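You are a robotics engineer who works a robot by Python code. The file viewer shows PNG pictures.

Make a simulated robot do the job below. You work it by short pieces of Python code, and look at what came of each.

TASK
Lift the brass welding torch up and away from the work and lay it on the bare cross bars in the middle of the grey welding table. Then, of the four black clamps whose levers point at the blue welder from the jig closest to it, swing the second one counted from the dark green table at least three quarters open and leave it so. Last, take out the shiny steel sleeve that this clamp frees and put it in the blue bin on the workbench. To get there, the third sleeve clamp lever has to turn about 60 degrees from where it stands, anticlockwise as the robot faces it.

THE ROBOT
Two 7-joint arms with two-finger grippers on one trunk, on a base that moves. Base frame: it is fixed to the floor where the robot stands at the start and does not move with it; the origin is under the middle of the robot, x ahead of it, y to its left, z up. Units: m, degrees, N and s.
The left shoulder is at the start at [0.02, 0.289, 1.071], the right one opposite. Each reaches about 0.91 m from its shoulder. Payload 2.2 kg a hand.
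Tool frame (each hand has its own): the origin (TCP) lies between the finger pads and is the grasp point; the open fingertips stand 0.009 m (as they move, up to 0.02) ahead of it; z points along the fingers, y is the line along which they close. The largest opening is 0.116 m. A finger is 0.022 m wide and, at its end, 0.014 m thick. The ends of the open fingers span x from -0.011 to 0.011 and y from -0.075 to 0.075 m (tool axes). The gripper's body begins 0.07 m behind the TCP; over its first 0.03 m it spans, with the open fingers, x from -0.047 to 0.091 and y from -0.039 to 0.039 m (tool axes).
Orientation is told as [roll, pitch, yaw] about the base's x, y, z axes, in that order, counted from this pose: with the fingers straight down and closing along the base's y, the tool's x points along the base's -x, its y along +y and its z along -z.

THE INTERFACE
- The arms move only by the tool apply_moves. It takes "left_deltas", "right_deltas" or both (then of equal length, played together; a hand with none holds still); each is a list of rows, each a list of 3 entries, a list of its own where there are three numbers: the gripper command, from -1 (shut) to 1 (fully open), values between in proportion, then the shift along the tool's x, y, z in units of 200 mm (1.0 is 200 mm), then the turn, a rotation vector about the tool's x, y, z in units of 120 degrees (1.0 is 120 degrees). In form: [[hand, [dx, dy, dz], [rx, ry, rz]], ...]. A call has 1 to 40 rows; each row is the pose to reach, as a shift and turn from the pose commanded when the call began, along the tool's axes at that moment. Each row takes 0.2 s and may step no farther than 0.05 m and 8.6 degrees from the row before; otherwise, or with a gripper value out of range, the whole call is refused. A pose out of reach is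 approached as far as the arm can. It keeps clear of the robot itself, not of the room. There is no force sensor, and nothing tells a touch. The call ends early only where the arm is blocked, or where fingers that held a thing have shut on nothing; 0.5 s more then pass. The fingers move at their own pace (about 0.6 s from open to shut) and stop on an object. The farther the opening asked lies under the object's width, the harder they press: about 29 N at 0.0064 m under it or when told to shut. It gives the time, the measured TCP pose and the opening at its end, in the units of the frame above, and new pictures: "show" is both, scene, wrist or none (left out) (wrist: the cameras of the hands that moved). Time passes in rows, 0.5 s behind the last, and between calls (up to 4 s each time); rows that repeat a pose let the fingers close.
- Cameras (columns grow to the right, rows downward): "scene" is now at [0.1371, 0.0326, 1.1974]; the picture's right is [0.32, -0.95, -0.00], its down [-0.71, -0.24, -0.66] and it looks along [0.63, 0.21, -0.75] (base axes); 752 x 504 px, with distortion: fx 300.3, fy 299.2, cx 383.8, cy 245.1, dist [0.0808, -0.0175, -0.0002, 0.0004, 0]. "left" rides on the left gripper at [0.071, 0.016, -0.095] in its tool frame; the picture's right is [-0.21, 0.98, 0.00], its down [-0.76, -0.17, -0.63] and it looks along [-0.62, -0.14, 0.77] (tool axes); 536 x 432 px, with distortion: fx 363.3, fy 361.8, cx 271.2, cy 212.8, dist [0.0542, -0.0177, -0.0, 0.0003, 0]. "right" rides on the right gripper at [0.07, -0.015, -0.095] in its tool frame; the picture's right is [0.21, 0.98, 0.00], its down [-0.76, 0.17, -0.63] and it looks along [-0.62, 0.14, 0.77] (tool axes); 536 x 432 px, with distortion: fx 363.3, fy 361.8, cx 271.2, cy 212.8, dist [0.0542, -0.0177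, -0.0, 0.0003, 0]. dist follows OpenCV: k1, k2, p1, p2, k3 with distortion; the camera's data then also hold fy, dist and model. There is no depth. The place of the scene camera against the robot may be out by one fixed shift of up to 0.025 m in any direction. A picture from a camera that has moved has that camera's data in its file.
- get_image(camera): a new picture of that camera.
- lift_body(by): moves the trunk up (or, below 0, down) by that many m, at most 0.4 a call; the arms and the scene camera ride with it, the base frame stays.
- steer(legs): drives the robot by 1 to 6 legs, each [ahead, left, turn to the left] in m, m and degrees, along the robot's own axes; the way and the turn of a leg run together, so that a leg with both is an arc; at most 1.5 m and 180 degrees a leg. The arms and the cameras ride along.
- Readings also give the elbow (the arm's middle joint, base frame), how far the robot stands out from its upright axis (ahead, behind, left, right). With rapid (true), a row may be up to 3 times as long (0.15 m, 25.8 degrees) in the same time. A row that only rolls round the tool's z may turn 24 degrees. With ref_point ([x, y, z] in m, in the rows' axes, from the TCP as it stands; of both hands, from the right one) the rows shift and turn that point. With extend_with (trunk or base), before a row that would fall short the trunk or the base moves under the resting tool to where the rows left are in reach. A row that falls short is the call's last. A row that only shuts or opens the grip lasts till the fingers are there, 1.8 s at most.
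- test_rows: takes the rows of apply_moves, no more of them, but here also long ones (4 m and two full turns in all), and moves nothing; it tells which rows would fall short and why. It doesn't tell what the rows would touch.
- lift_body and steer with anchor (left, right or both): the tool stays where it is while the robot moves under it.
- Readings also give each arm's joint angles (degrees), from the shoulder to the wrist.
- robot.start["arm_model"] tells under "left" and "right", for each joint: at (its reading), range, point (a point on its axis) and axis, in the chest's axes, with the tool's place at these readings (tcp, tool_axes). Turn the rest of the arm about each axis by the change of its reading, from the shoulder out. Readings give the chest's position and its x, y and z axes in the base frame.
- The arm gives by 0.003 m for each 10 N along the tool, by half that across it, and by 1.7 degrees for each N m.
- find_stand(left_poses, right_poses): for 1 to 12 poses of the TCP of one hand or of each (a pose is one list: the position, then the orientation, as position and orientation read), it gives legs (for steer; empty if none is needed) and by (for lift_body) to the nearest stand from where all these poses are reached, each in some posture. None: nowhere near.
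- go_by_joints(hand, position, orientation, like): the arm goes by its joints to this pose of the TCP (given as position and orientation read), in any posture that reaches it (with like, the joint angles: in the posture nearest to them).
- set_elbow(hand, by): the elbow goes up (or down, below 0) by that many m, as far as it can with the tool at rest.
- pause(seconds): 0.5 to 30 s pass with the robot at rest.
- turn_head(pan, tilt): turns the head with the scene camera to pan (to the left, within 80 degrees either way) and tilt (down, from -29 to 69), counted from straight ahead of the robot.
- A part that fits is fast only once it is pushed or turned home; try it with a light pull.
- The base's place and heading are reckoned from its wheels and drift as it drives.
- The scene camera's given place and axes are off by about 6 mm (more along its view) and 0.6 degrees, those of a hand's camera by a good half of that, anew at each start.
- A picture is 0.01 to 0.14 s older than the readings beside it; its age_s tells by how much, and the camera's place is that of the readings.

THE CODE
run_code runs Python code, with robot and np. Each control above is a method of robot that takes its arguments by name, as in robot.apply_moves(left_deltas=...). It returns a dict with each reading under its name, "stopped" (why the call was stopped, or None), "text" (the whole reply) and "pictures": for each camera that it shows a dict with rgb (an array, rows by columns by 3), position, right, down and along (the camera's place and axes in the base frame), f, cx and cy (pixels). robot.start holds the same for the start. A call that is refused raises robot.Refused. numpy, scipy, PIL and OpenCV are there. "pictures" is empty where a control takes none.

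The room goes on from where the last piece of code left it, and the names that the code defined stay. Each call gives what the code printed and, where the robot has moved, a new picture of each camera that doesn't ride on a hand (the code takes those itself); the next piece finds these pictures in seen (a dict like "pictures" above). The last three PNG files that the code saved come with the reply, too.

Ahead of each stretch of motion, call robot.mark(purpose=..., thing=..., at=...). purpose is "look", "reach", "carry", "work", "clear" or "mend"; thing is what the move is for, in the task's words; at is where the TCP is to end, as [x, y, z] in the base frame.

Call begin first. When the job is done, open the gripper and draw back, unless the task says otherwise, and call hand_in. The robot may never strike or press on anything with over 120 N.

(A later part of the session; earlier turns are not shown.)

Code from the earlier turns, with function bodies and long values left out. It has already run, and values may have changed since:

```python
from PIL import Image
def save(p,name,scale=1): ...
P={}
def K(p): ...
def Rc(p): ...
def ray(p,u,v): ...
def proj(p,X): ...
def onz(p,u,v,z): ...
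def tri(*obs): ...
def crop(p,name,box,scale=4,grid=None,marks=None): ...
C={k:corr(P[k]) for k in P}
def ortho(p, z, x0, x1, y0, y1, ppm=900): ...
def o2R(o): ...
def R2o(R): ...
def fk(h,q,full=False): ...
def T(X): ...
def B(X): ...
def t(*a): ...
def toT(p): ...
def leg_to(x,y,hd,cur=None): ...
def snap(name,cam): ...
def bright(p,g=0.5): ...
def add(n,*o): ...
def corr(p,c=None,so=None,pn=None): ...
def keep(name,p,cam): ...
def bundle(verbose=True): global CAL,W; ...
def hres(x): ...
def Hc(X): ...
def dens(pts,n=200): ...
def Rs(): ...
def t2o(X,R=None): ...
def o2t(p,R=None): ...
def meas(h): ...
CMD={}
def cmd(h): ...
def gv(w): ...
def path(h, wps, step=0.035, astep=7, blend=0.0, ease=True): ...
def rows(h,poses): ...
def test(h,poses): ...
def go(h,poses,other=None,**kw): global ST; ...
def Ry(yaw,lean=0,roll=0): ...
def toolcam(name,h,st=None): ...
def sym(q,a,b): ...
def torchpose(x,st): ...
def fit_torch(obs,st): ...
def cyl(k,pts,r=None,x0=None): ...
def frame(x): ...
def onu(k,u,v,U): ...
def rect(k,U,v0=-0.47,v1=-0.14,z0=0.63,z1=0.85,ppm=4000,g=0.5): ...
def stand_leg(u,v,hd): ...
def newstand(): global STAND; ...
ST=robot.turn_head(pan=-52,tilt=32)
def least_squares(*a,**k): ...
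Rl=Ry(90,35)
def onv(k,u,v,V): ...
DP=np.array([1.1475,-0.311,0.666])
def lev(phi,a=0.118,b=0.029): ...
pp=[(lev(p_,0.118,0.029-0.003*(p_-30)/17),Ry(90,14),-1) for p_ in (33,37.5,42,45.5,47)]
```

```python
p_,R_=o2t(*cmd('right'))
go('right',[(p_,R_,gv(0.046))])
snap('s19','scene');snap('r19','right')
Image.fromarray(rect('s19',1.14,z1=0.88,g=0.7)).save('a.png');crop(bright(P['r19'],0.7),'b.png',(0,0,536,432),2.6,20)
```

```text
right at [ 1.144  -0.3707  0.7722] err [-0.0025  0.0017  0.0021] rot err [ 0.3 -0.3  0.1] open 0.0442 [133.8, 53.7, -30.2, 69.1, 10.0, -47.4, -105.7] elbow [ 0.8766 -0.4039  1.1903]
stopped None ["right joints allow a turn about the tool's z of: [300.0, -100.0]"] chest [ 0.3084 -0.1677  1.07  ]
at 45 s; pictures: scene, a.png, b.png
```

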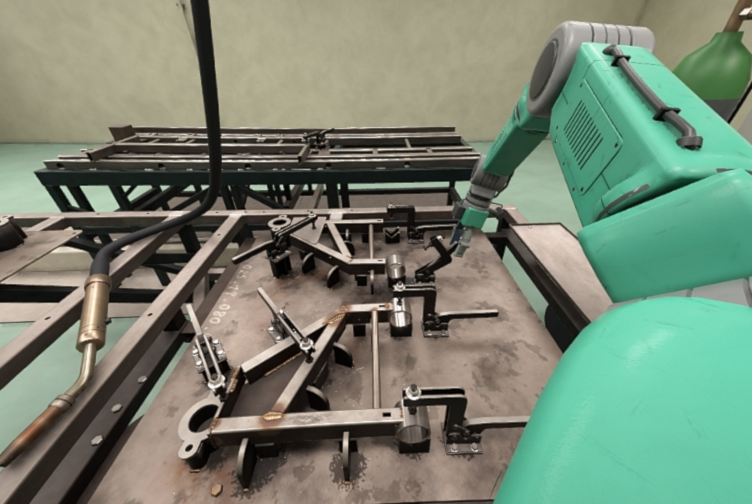

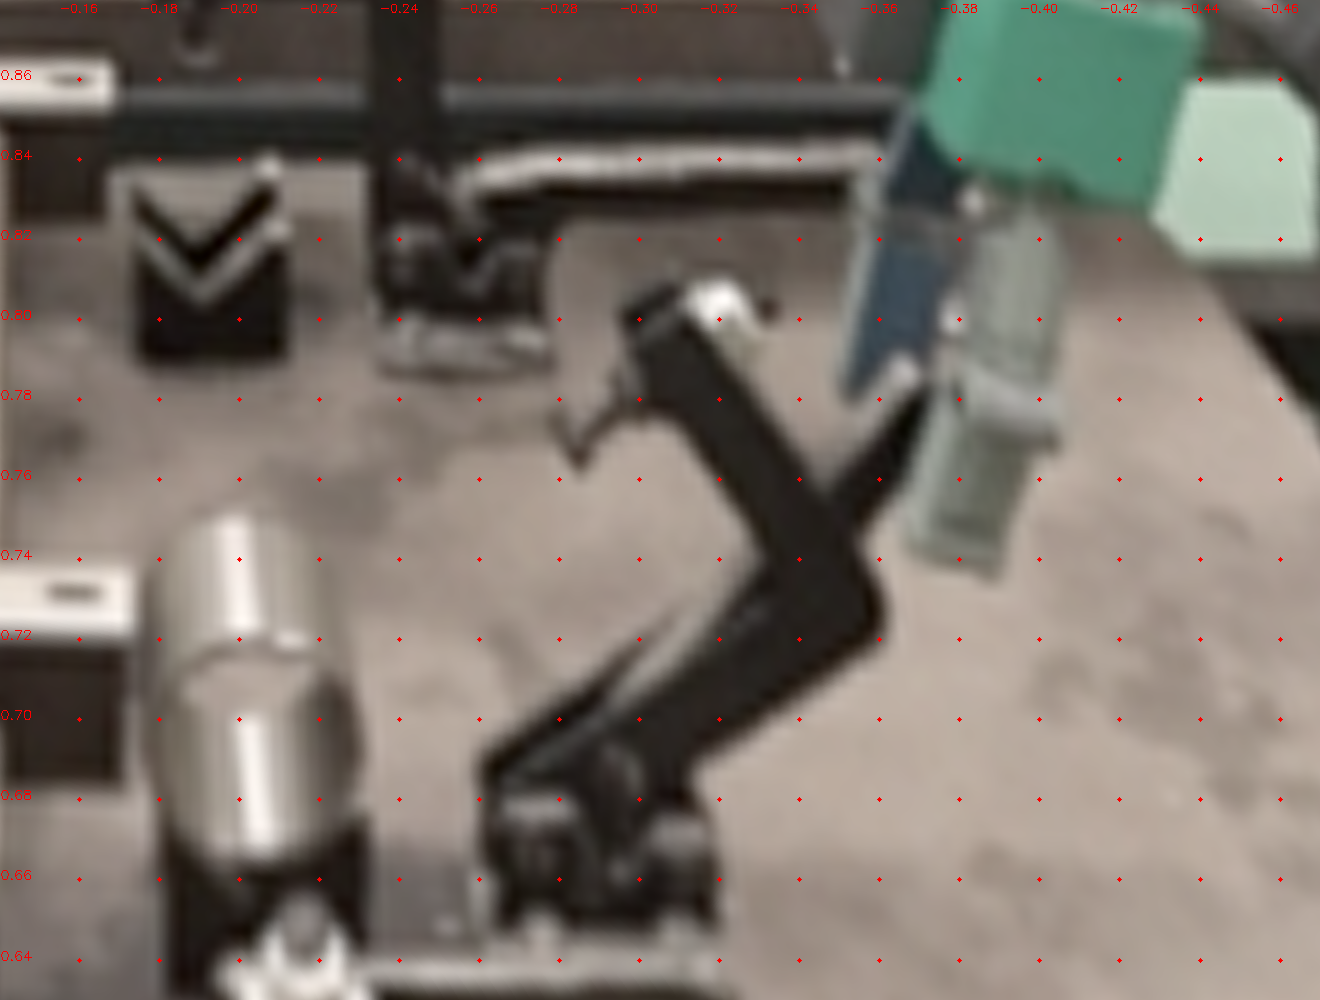

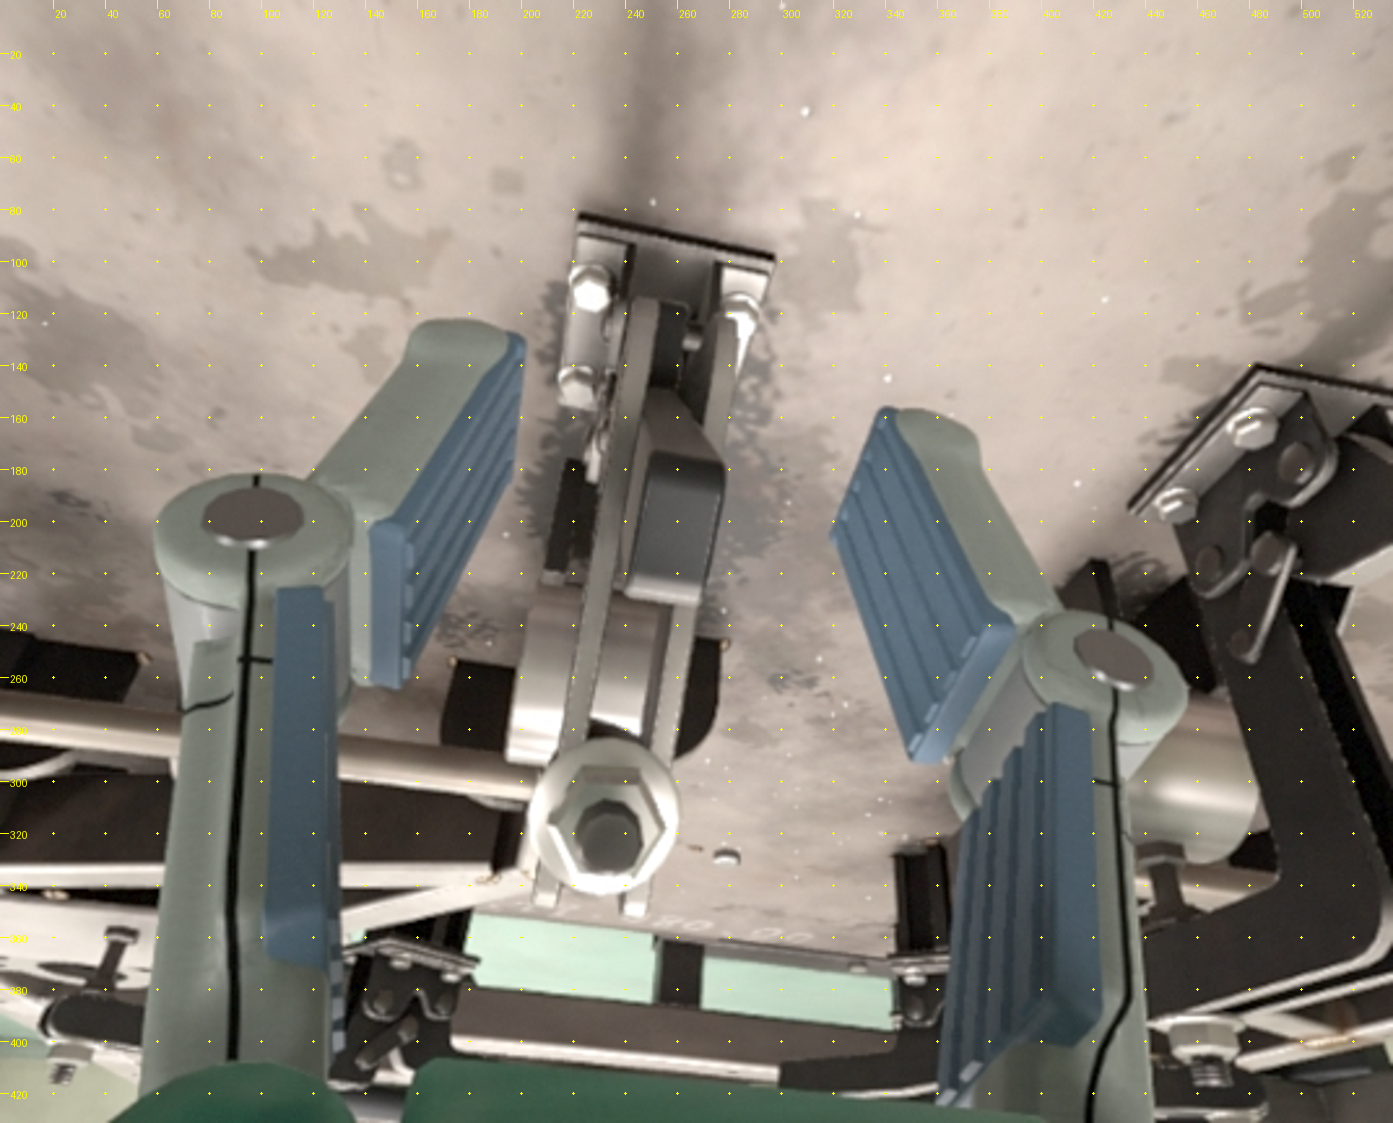

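```python
AP=np.array([1.1475,-0.2727,0.6717])
def armp(psi,x=-0.036,z=0.0995):
    c,s=np.cos(np.radians(psi)),np.sin(np.radians(psi));return AP+np.array([0,-(x*c+z*s),-x*s+z*c])
def psi_of(phi,e=np.zeros(6)):
    D=np.array([0.0378,-0.0052])+e[:2];Cc=np.array([0.0202,0.0120])+e[2:4];Bb=np.array([0.0007,0.028])+e[4:]
    c,s=np.cos(np.radians(phi)),np.sin(np.radians(phi));C2=D+np.array([[c,-s],[s,c]])@(Cc-D)
    a,l,d=np.linalg.norm(Bb),np.linalg.norm(Bb-Cc),np.linalg.norm(C2)
    return np.degrees(np.arctan2(Bb[1],Bb[0])-np.arctan2(C2[1],C2[0])-np.arccos((a*a+d*d-l*l)/(2*a*d)))
e4=least_squares(lambda e:np.r_[psi_of(30,e)-23.5,psi_of(47.5,e)-54.5,e/0.001],np.zeros(6),x_scale=0.001).x
print([(p_,round(psi_of(p_,e4),1)) for p_ in (30,47,50,55,60,65,70,75,80,90)])
print('arm u',onz(toT(C['r19']),232,313,0.795))
Ra_=Ry(90,14)
robot.mark(purpose="reach",thing="second black clamp from the dark green table",at=t2o(armp(54.5)).tolist())
pp=path('right',[(armp(54.5),Ra_,gv(0.046))],step=0.018)
r=test('right',pp+[(armp(84),Ry(90,36),0)])
if 'every row' in r['text']:
    go('right',pp+[(armp(54.5),Ra_,-1)])
    snap('s20','scene');snap('r20','right')
    Image.fromarray(rect('s20',1.14,z1=0.88,g=0.7)).save('a.png');crop(bright(P['r20'],0.7),'b.png',(0,0,536,432),2,20)
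```

```text
[(30, 23.4), (47, 53.7), (50, 58.1), (55, 64.3), (60, 69.5), (65, 73.7), (70, 77.3), (75, 80.4), (80, 83.1), (90, 87.6)]
arm u [ 1.1479 -0.3288  0.795 ]
5 rows: every row is in reach
right at [ 1.1453 -0.3314  0.7627] err [-0.0022  0.0014  0.0039] rot err [ 0.1 -0.1  0.1] open 0.0169 [129.2, 51.3, -25.3, 69.4, 10.7, -45.5, -102.8] elbow [ 0.8833 -0.3831  1.1887]
stopped None ["right joints allow a turn about the tool's z of: [300.0, -100.0]"] chest [ 0.3089 -0.1677  1.07  ]
at 48 s; pictures: scene, a.png, b.png
```

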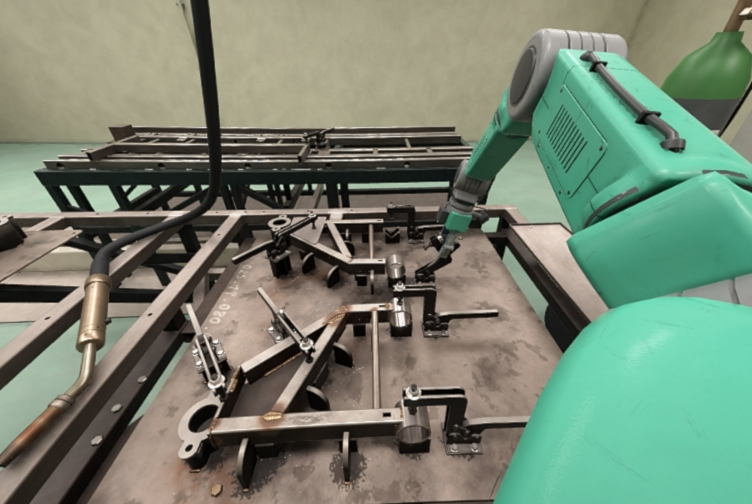

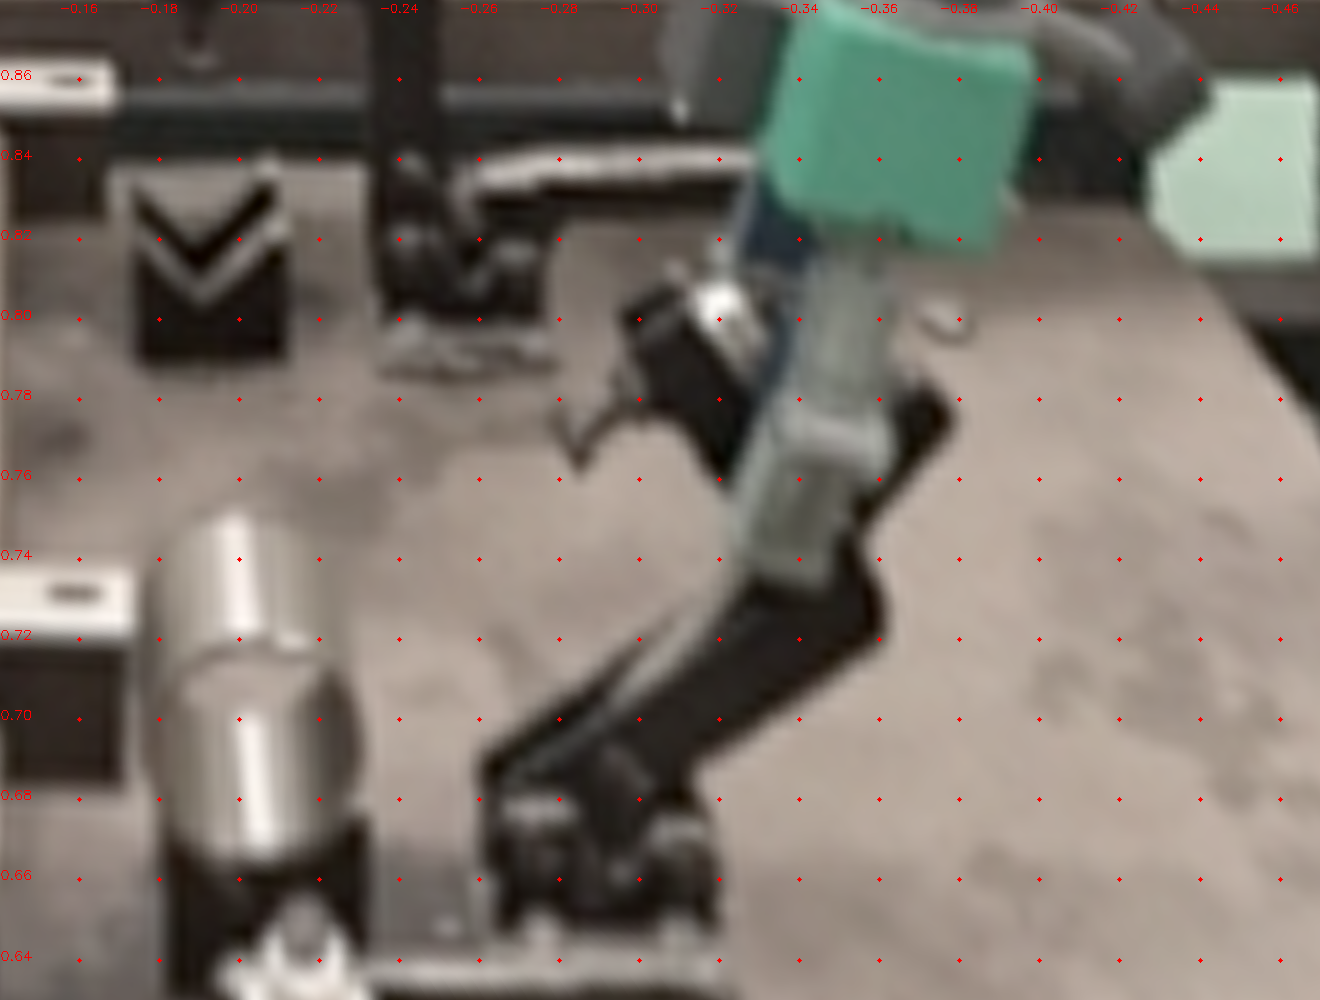

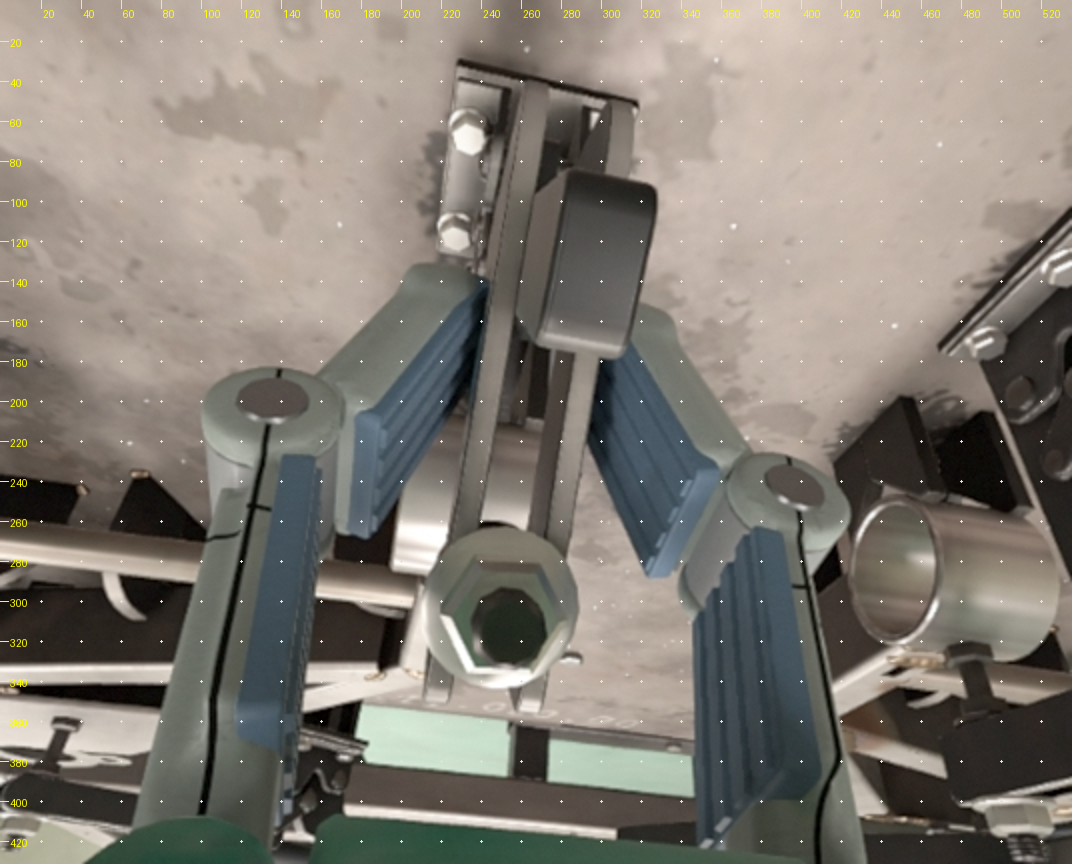

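```python
robot.mark(purpose="work",thing="second black clamp from the dark green table",at=t2o(armp(78)).tolist())
pp=[(armp(s_),Ry(90,14+0.8*(s_-54.5)),-1) for s_ in (56.5,60,63.5,66.5,68.5)]
go('right',pp)
snap('s21','scene');snap('r21','right')
Image.fromarray(rect('s21',1.14,z1=0.88,g=0.7)).save('a.png');crop(bright(P['r21'],0.7),'b.png',(0,0,536,432),2,20)
```

```text
right at [ 1.1448 -0.3492  0.7473] err [-0.0027  0.0029  0.0056] rot err [ 0.3 -0.7 -0.2] open 0.0169 [130.9, 62.7, -20.3, 65.1, 12.0, -49.0, -110.9] elbow [ 0.8799 -0.4421  1.149 ]
stopped None ["right joints allow a turn about the tool's z of: [310.0, -90.0]"] chest [ 0.3082 -0.1679  1.07  ]
at 49 s; pictures: scene, a.png, b.png
```

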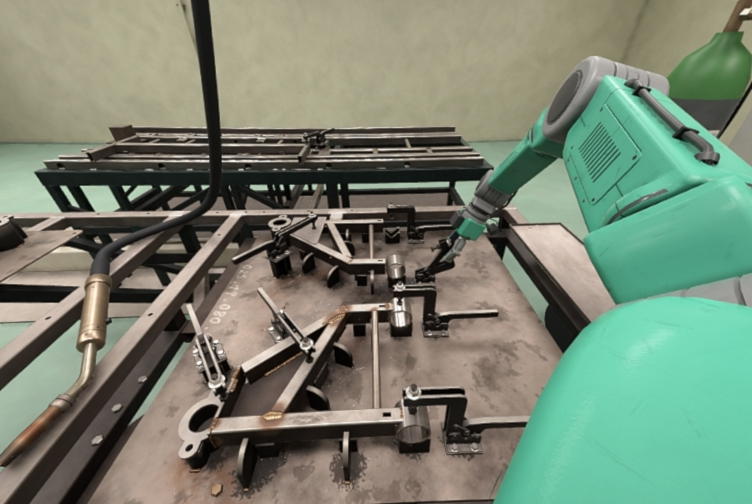

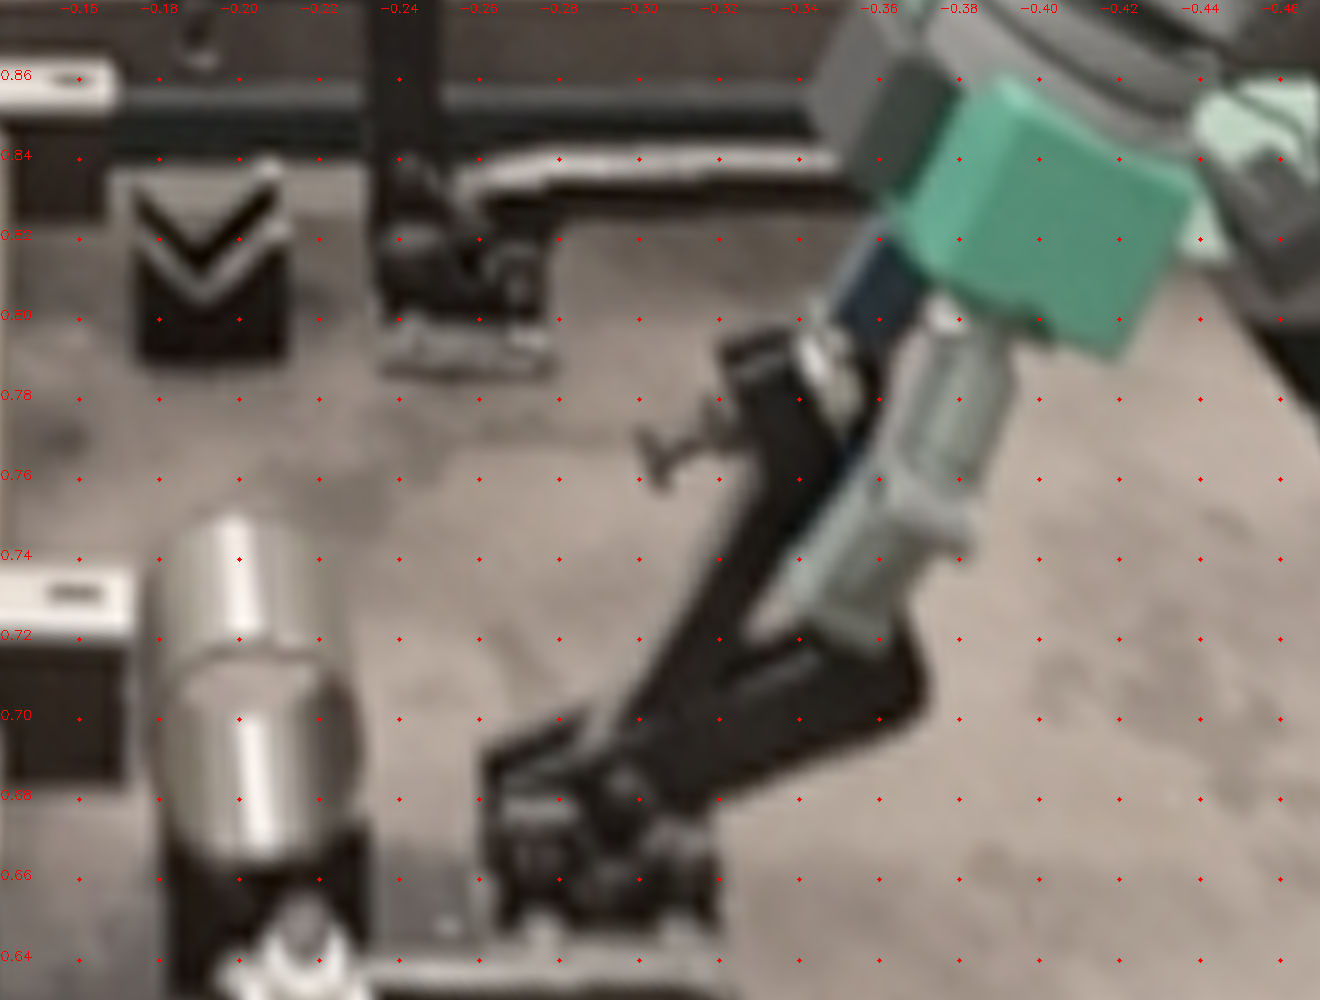

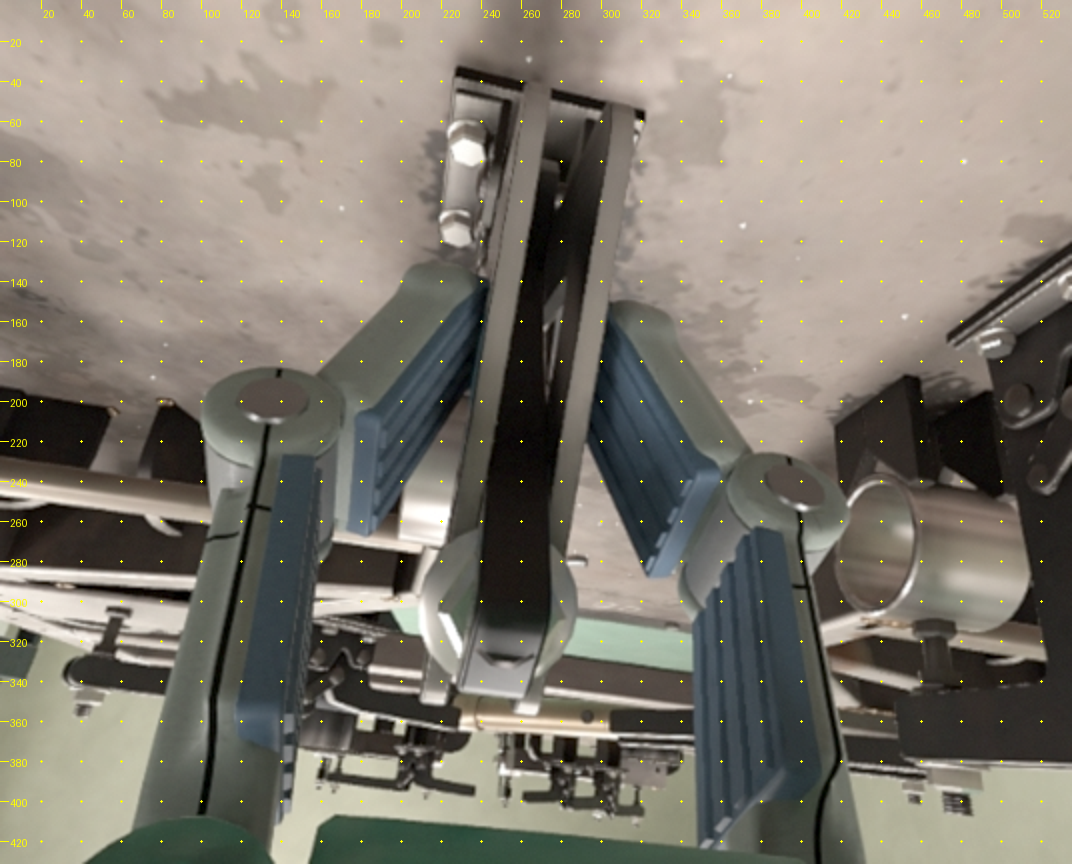

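```python
pp=[(armp(s_),Ry(90,14+0.8*(s_-54.5)),-1) for s_ in (70.3,72.3,73.5)]
go('right',pp)
snap('s22','scene');snap('r22','right')
Image.fromarray(rect('s22',1.14,z1=0.88,g=0.7)).save('a.png');crop(bright(P['r22'],0.7),'b.png',(0,0,536,432),2,20)
```

```text
right at [ 1.1444 -0.3547  0.7414] err [-0.0031  0.0032  0.0069] rot err [ 0.3 -0.6 -0.1] open 0.0169 [129.2, 66.3, -17.1, 62.4, 12.5, -51.4, -113.3] elbow [ 0.8769 -0.4609  1.1374]
stopped None ["right joints allow a turn about the tool's z of: [310.0, -80.0]"] chest [ 0.308  -0.1694  1.0695]
at 50 s; pictures: scene, a.png, b.png
```

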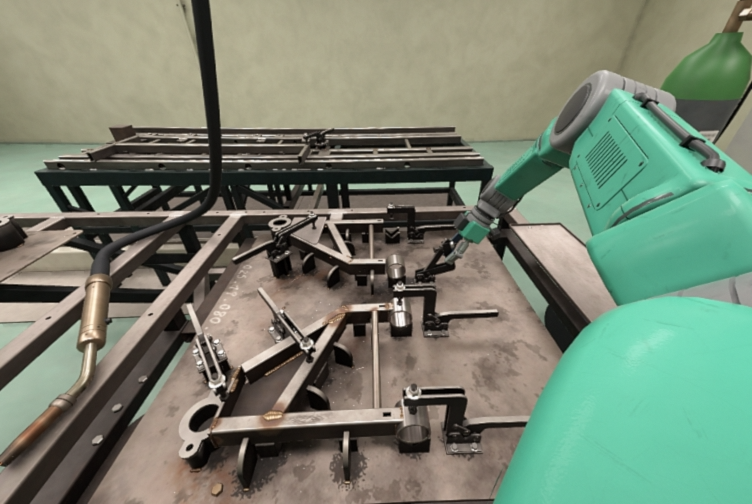

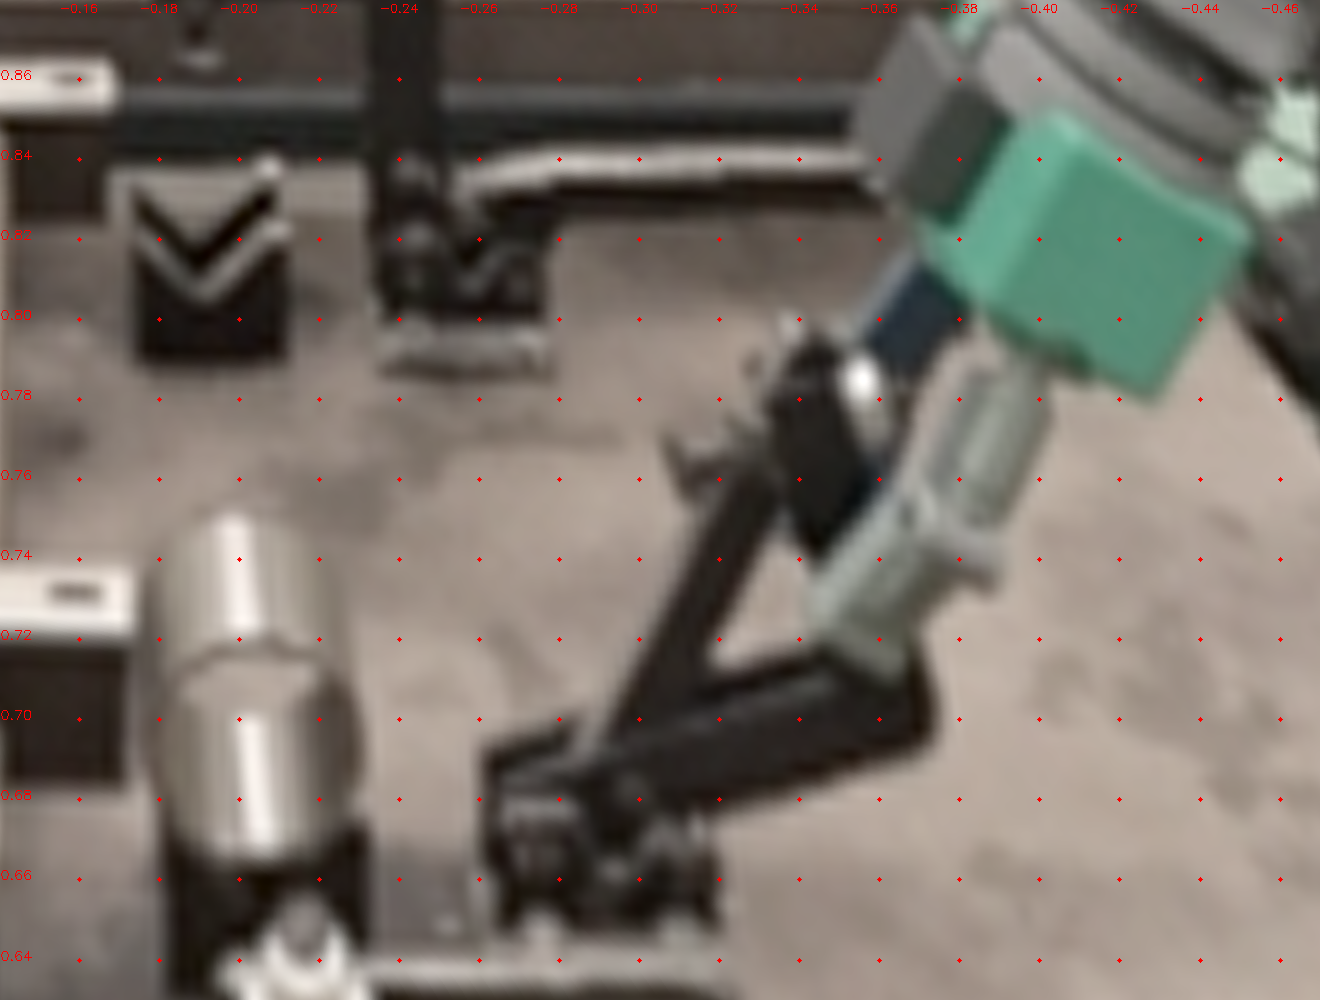

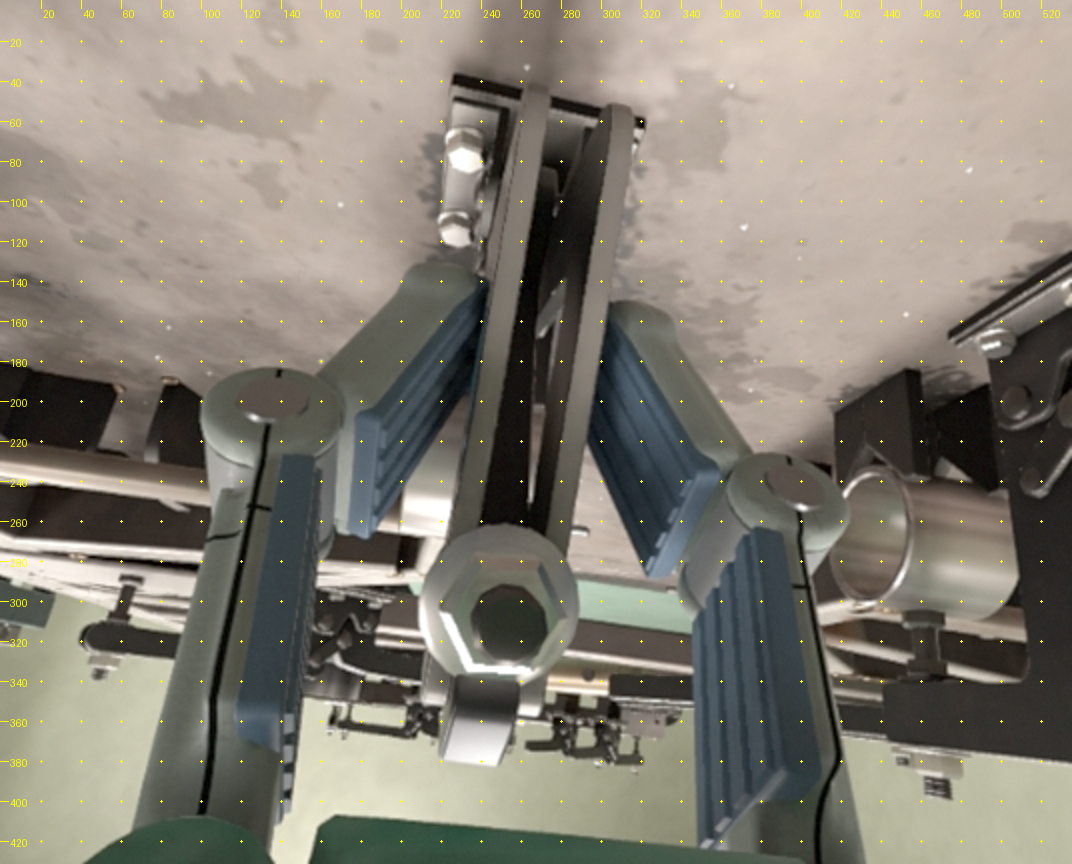

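```python
pp=[(armp(s_),Ry(90,14+0.8*(s_-54.5)),-1) for s_ in (75.5,78,79.5)]
go('right',pp)
snap('s23','scene');snap('r23','right')
Image.fromarray(rect('s23',1.14,z1=0.88,g=0.7)).save('a.png');crop(bright(P['r23'],0.7),'b.png',(0,0,536,432),2,20)
```

```text
right at [ 1.1432 -0.358   0.7375] err [-0.0043  0.0059  0.0122] rot err [ 0.4 -0.7 -0.2] open 0.0169 [125.7, 70.3, -11.5, 58.8, 13.7, -54.7, -116.1] elbow [ 0.8732 -0.4769  1.1144]
stopped None ["right joints allow a turn about the tool's z of: [310.0, -70.0]"] chest [ 0.3048 -0.1664  1.0718]
at 51 s; pictures: scene, a.png, b.png
```

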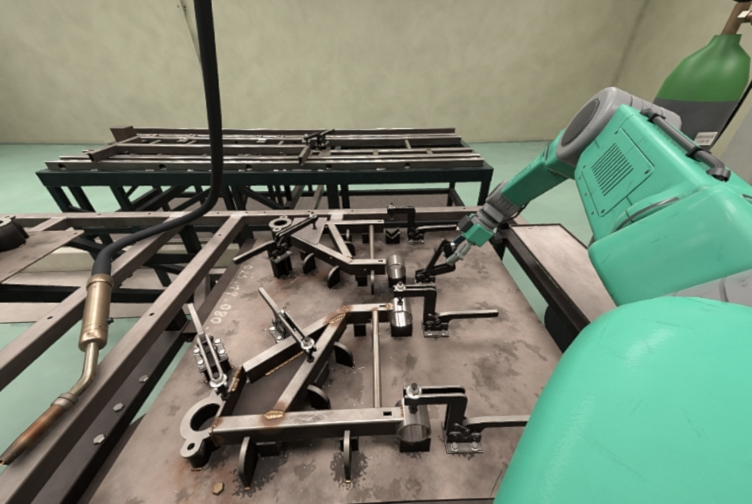

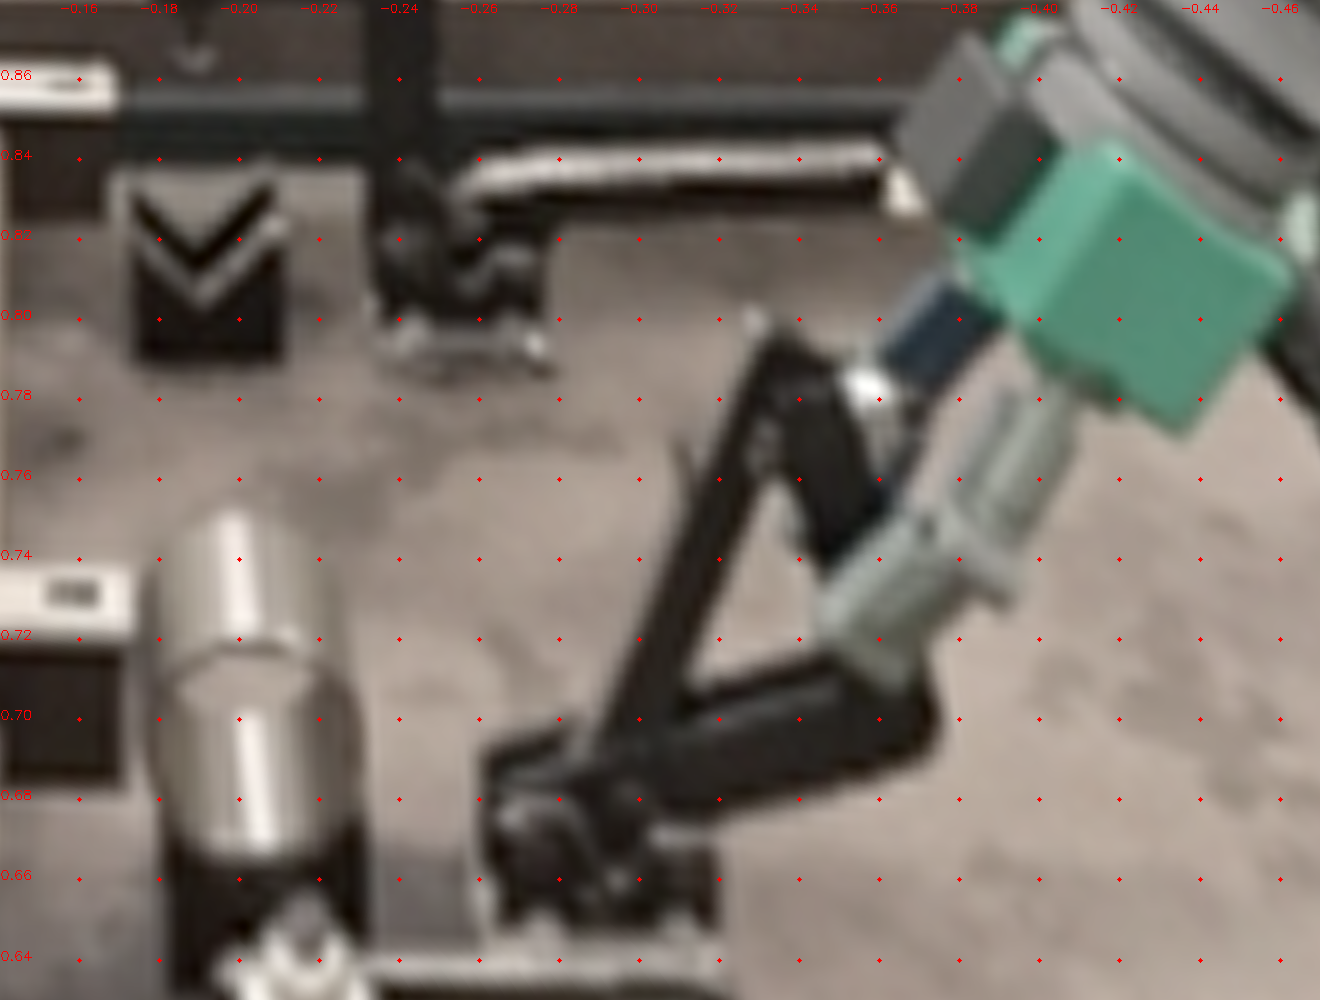

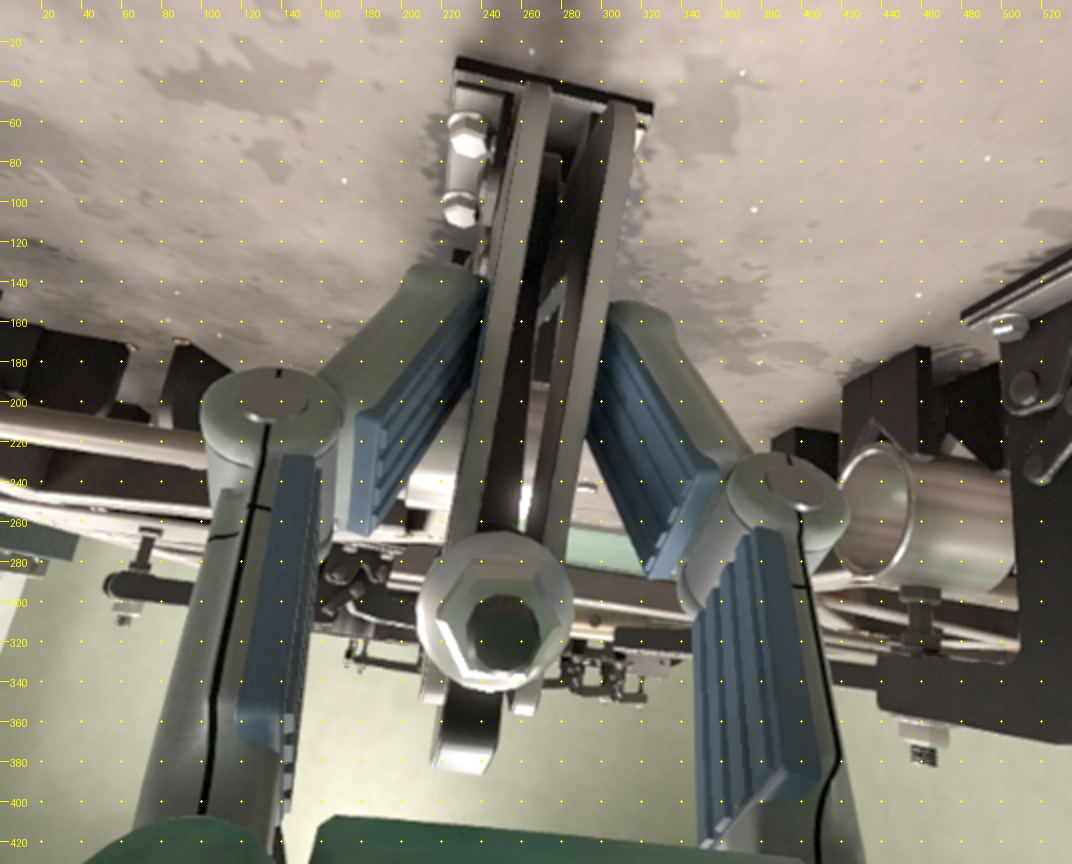

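```python
SLC=np.array([1.1455,-0.2025,0.704])
Rsl=Ry(90,-10);GS=SLC-Rsl[:,2]*0.021
pe,Re=armp(75.5),Ry(90,33)
robot.mark(purpose="clear",thing="second black clamp from the dark green table",at=t2o([1.1475,-0.36,0.835]).tolist())
go('right',[(pe,Re,gv(0.02)),(pe,Re,gv(0.055))])
robot.mark(purpose="reach",thing="shiny steel sleeve",at=t2o(GS).tolist())
pre=GS-Rsl[:,2]*0.062
pp=path('right',[([1.1475,-0.375,0.835],Ry(90,22),gv(0.065)),([1.147,-0.24,0.835],Ry(90,-5),gv(0.08)),(pre,Rsl,gv(0.08))],step=0.035,blend=1.5)
r=test('right',pp+[(GS,Rsl,0)])
if 'every row' in r['text'] and ST['right_opening']>0.045:
    go('right',pp)
snap('s24','scene');snap('r24','right')
Image.fromarray(rect('s24',1.143,v0=-0.43,v1=-0.10,z1=0.88,g=0.7)).save('a.png')
mk=[SLC+[du,0.0265*np.sin(a_),0.0265*np.cos(a_)] for du in(-0.0225,0.0225) for a_ in np.radians(np.arange(-120,61,30))]
crop(bright(P['r24'],0.8),'b.png',(0,0,536,432),2.6,20,proj(C['r24'],B(mk)))
```

```text
right at [ 1.1445 -0.3584  0.7351] err [-0.003   0.0016  0.0036] rot err [ 0.4 -0.2 -0.2] open 0.0533 [127.7, 69.3, -13.8, 60.4, 13.0, -53.3, -115.3] elbow [ 0.874  -0.4727  1.1189]
stopped None ["right joints allow a turn about the tool's z of: [310.0, -70.0]"] chest [ 0.3098 -0.1699  1.0696]
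12 rows: every row is in reach
right at [ 1.1431 -0.1857  0.7867] err [-0.0024  0.0023  0.001 ] rot err [0.1 0.1 0.1] open 0.0785 [113.2, 22.0, -27.5, 61.6, 9.4, -54.3, -76.6] elbow [ 0.8589 -0.1917  1.1753]
stopped None ["right joints allow a turn about the tool's z of: [270.0, -120.0]"] chest [ 0.3098 -0.1661  1.0701]
at 55 s; pictures: scene, a.png, b.png
```

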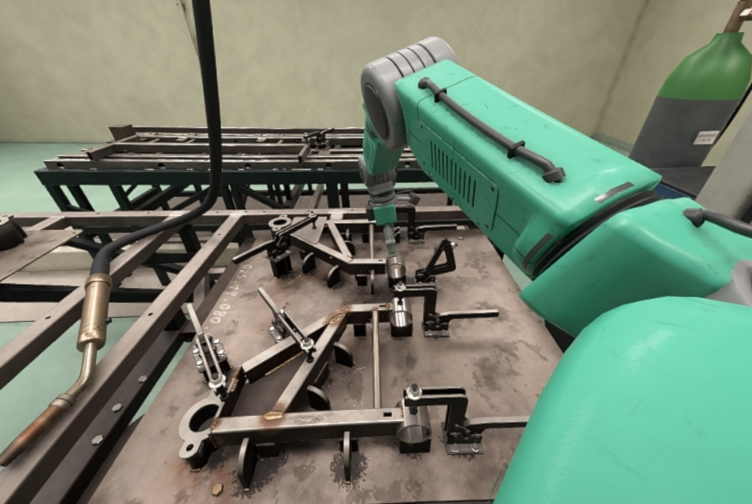

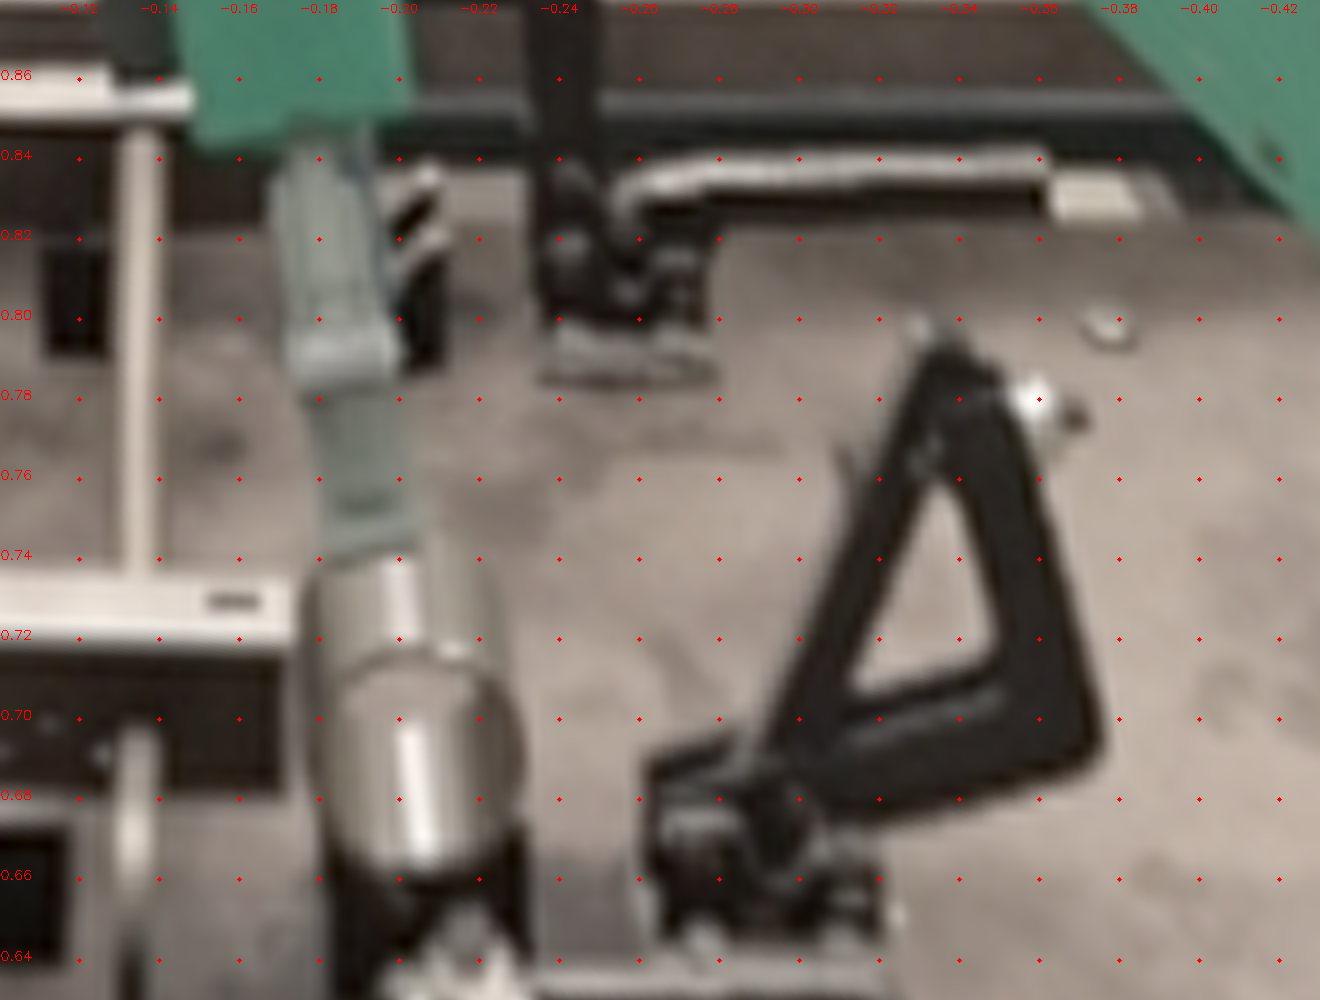

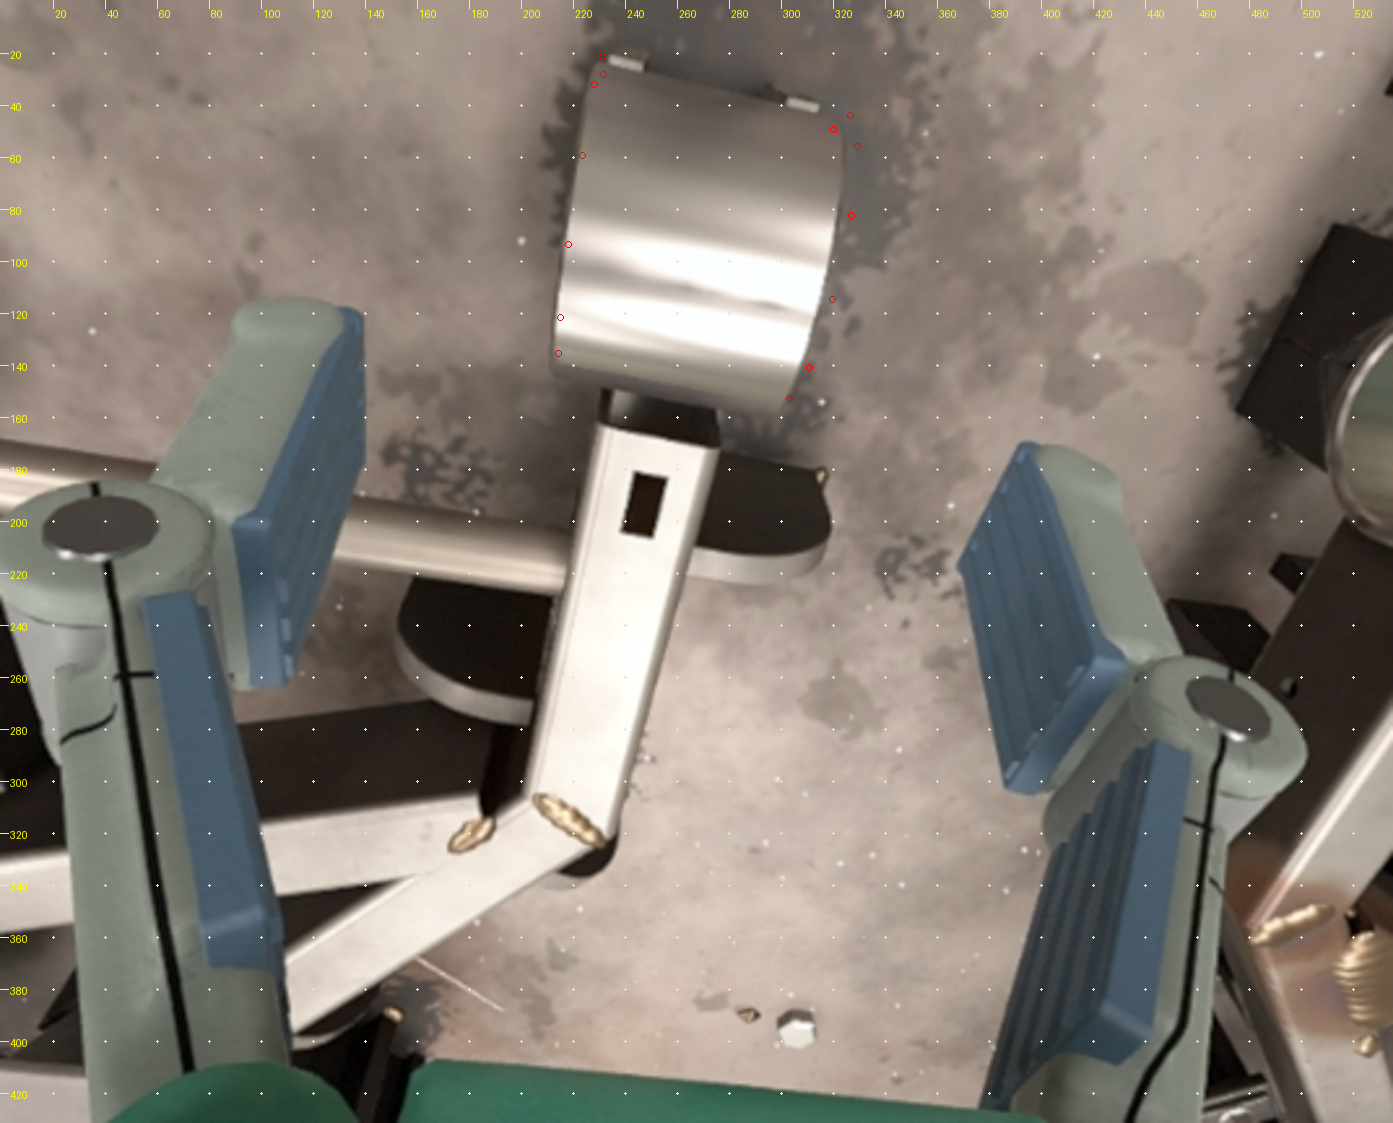

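```python
GS2=GS+[0.003,-0.001,-0.001]
pp=path('right',[(GS2,Rsl,gv(0.07))],step=0.025)
go('right',pp+[(GS2,Rsl,-1)])
snap('s25','scene');snap('r25','right');ST25=ST
Image.fromarray(rect('s25',1.143,v0=-0.43,v1=-0.10,z1=0.88,g=0.7)).save('a.png')
crop(bright(P['r25'],0.8),'b.png',(0,0,536,432),2,20)
crop(P['s1'],'c.png',(400,100,700,400),4.5,20)
print('bench leg',T(onz(C['s1'],584,317,0)),'welder top',[T(onz(C['s1'],u,v,0.9)) for u,v in[(531,217),(597,198)]])
```

```text
right at [ 1.1476 -0.1967  0.7282] err [-0.0009  0.0032  0.0045] rot err [0.1 0.1 0.1] open 0.0394 [105.5, 24.0, -25.6, 57.8, 11.9, -50.9, -77.8] elbow [ 0.8701 -0.1922  1.1311]
stopped None ["right joints allow a turn about the tool's z of: [270.0, -120.0]"] chest [ 0.3084 -0.1681  1.0703]
bench leg [ 0.8862 -1.8868  0.    ] welder top [array([ 0.7119, -0.905 ,  0.9   ]), array([ 0.7252, -1.2771,  0.9   ])]
at 57 s; pictures: scene, a.png, b.png, c.png
```

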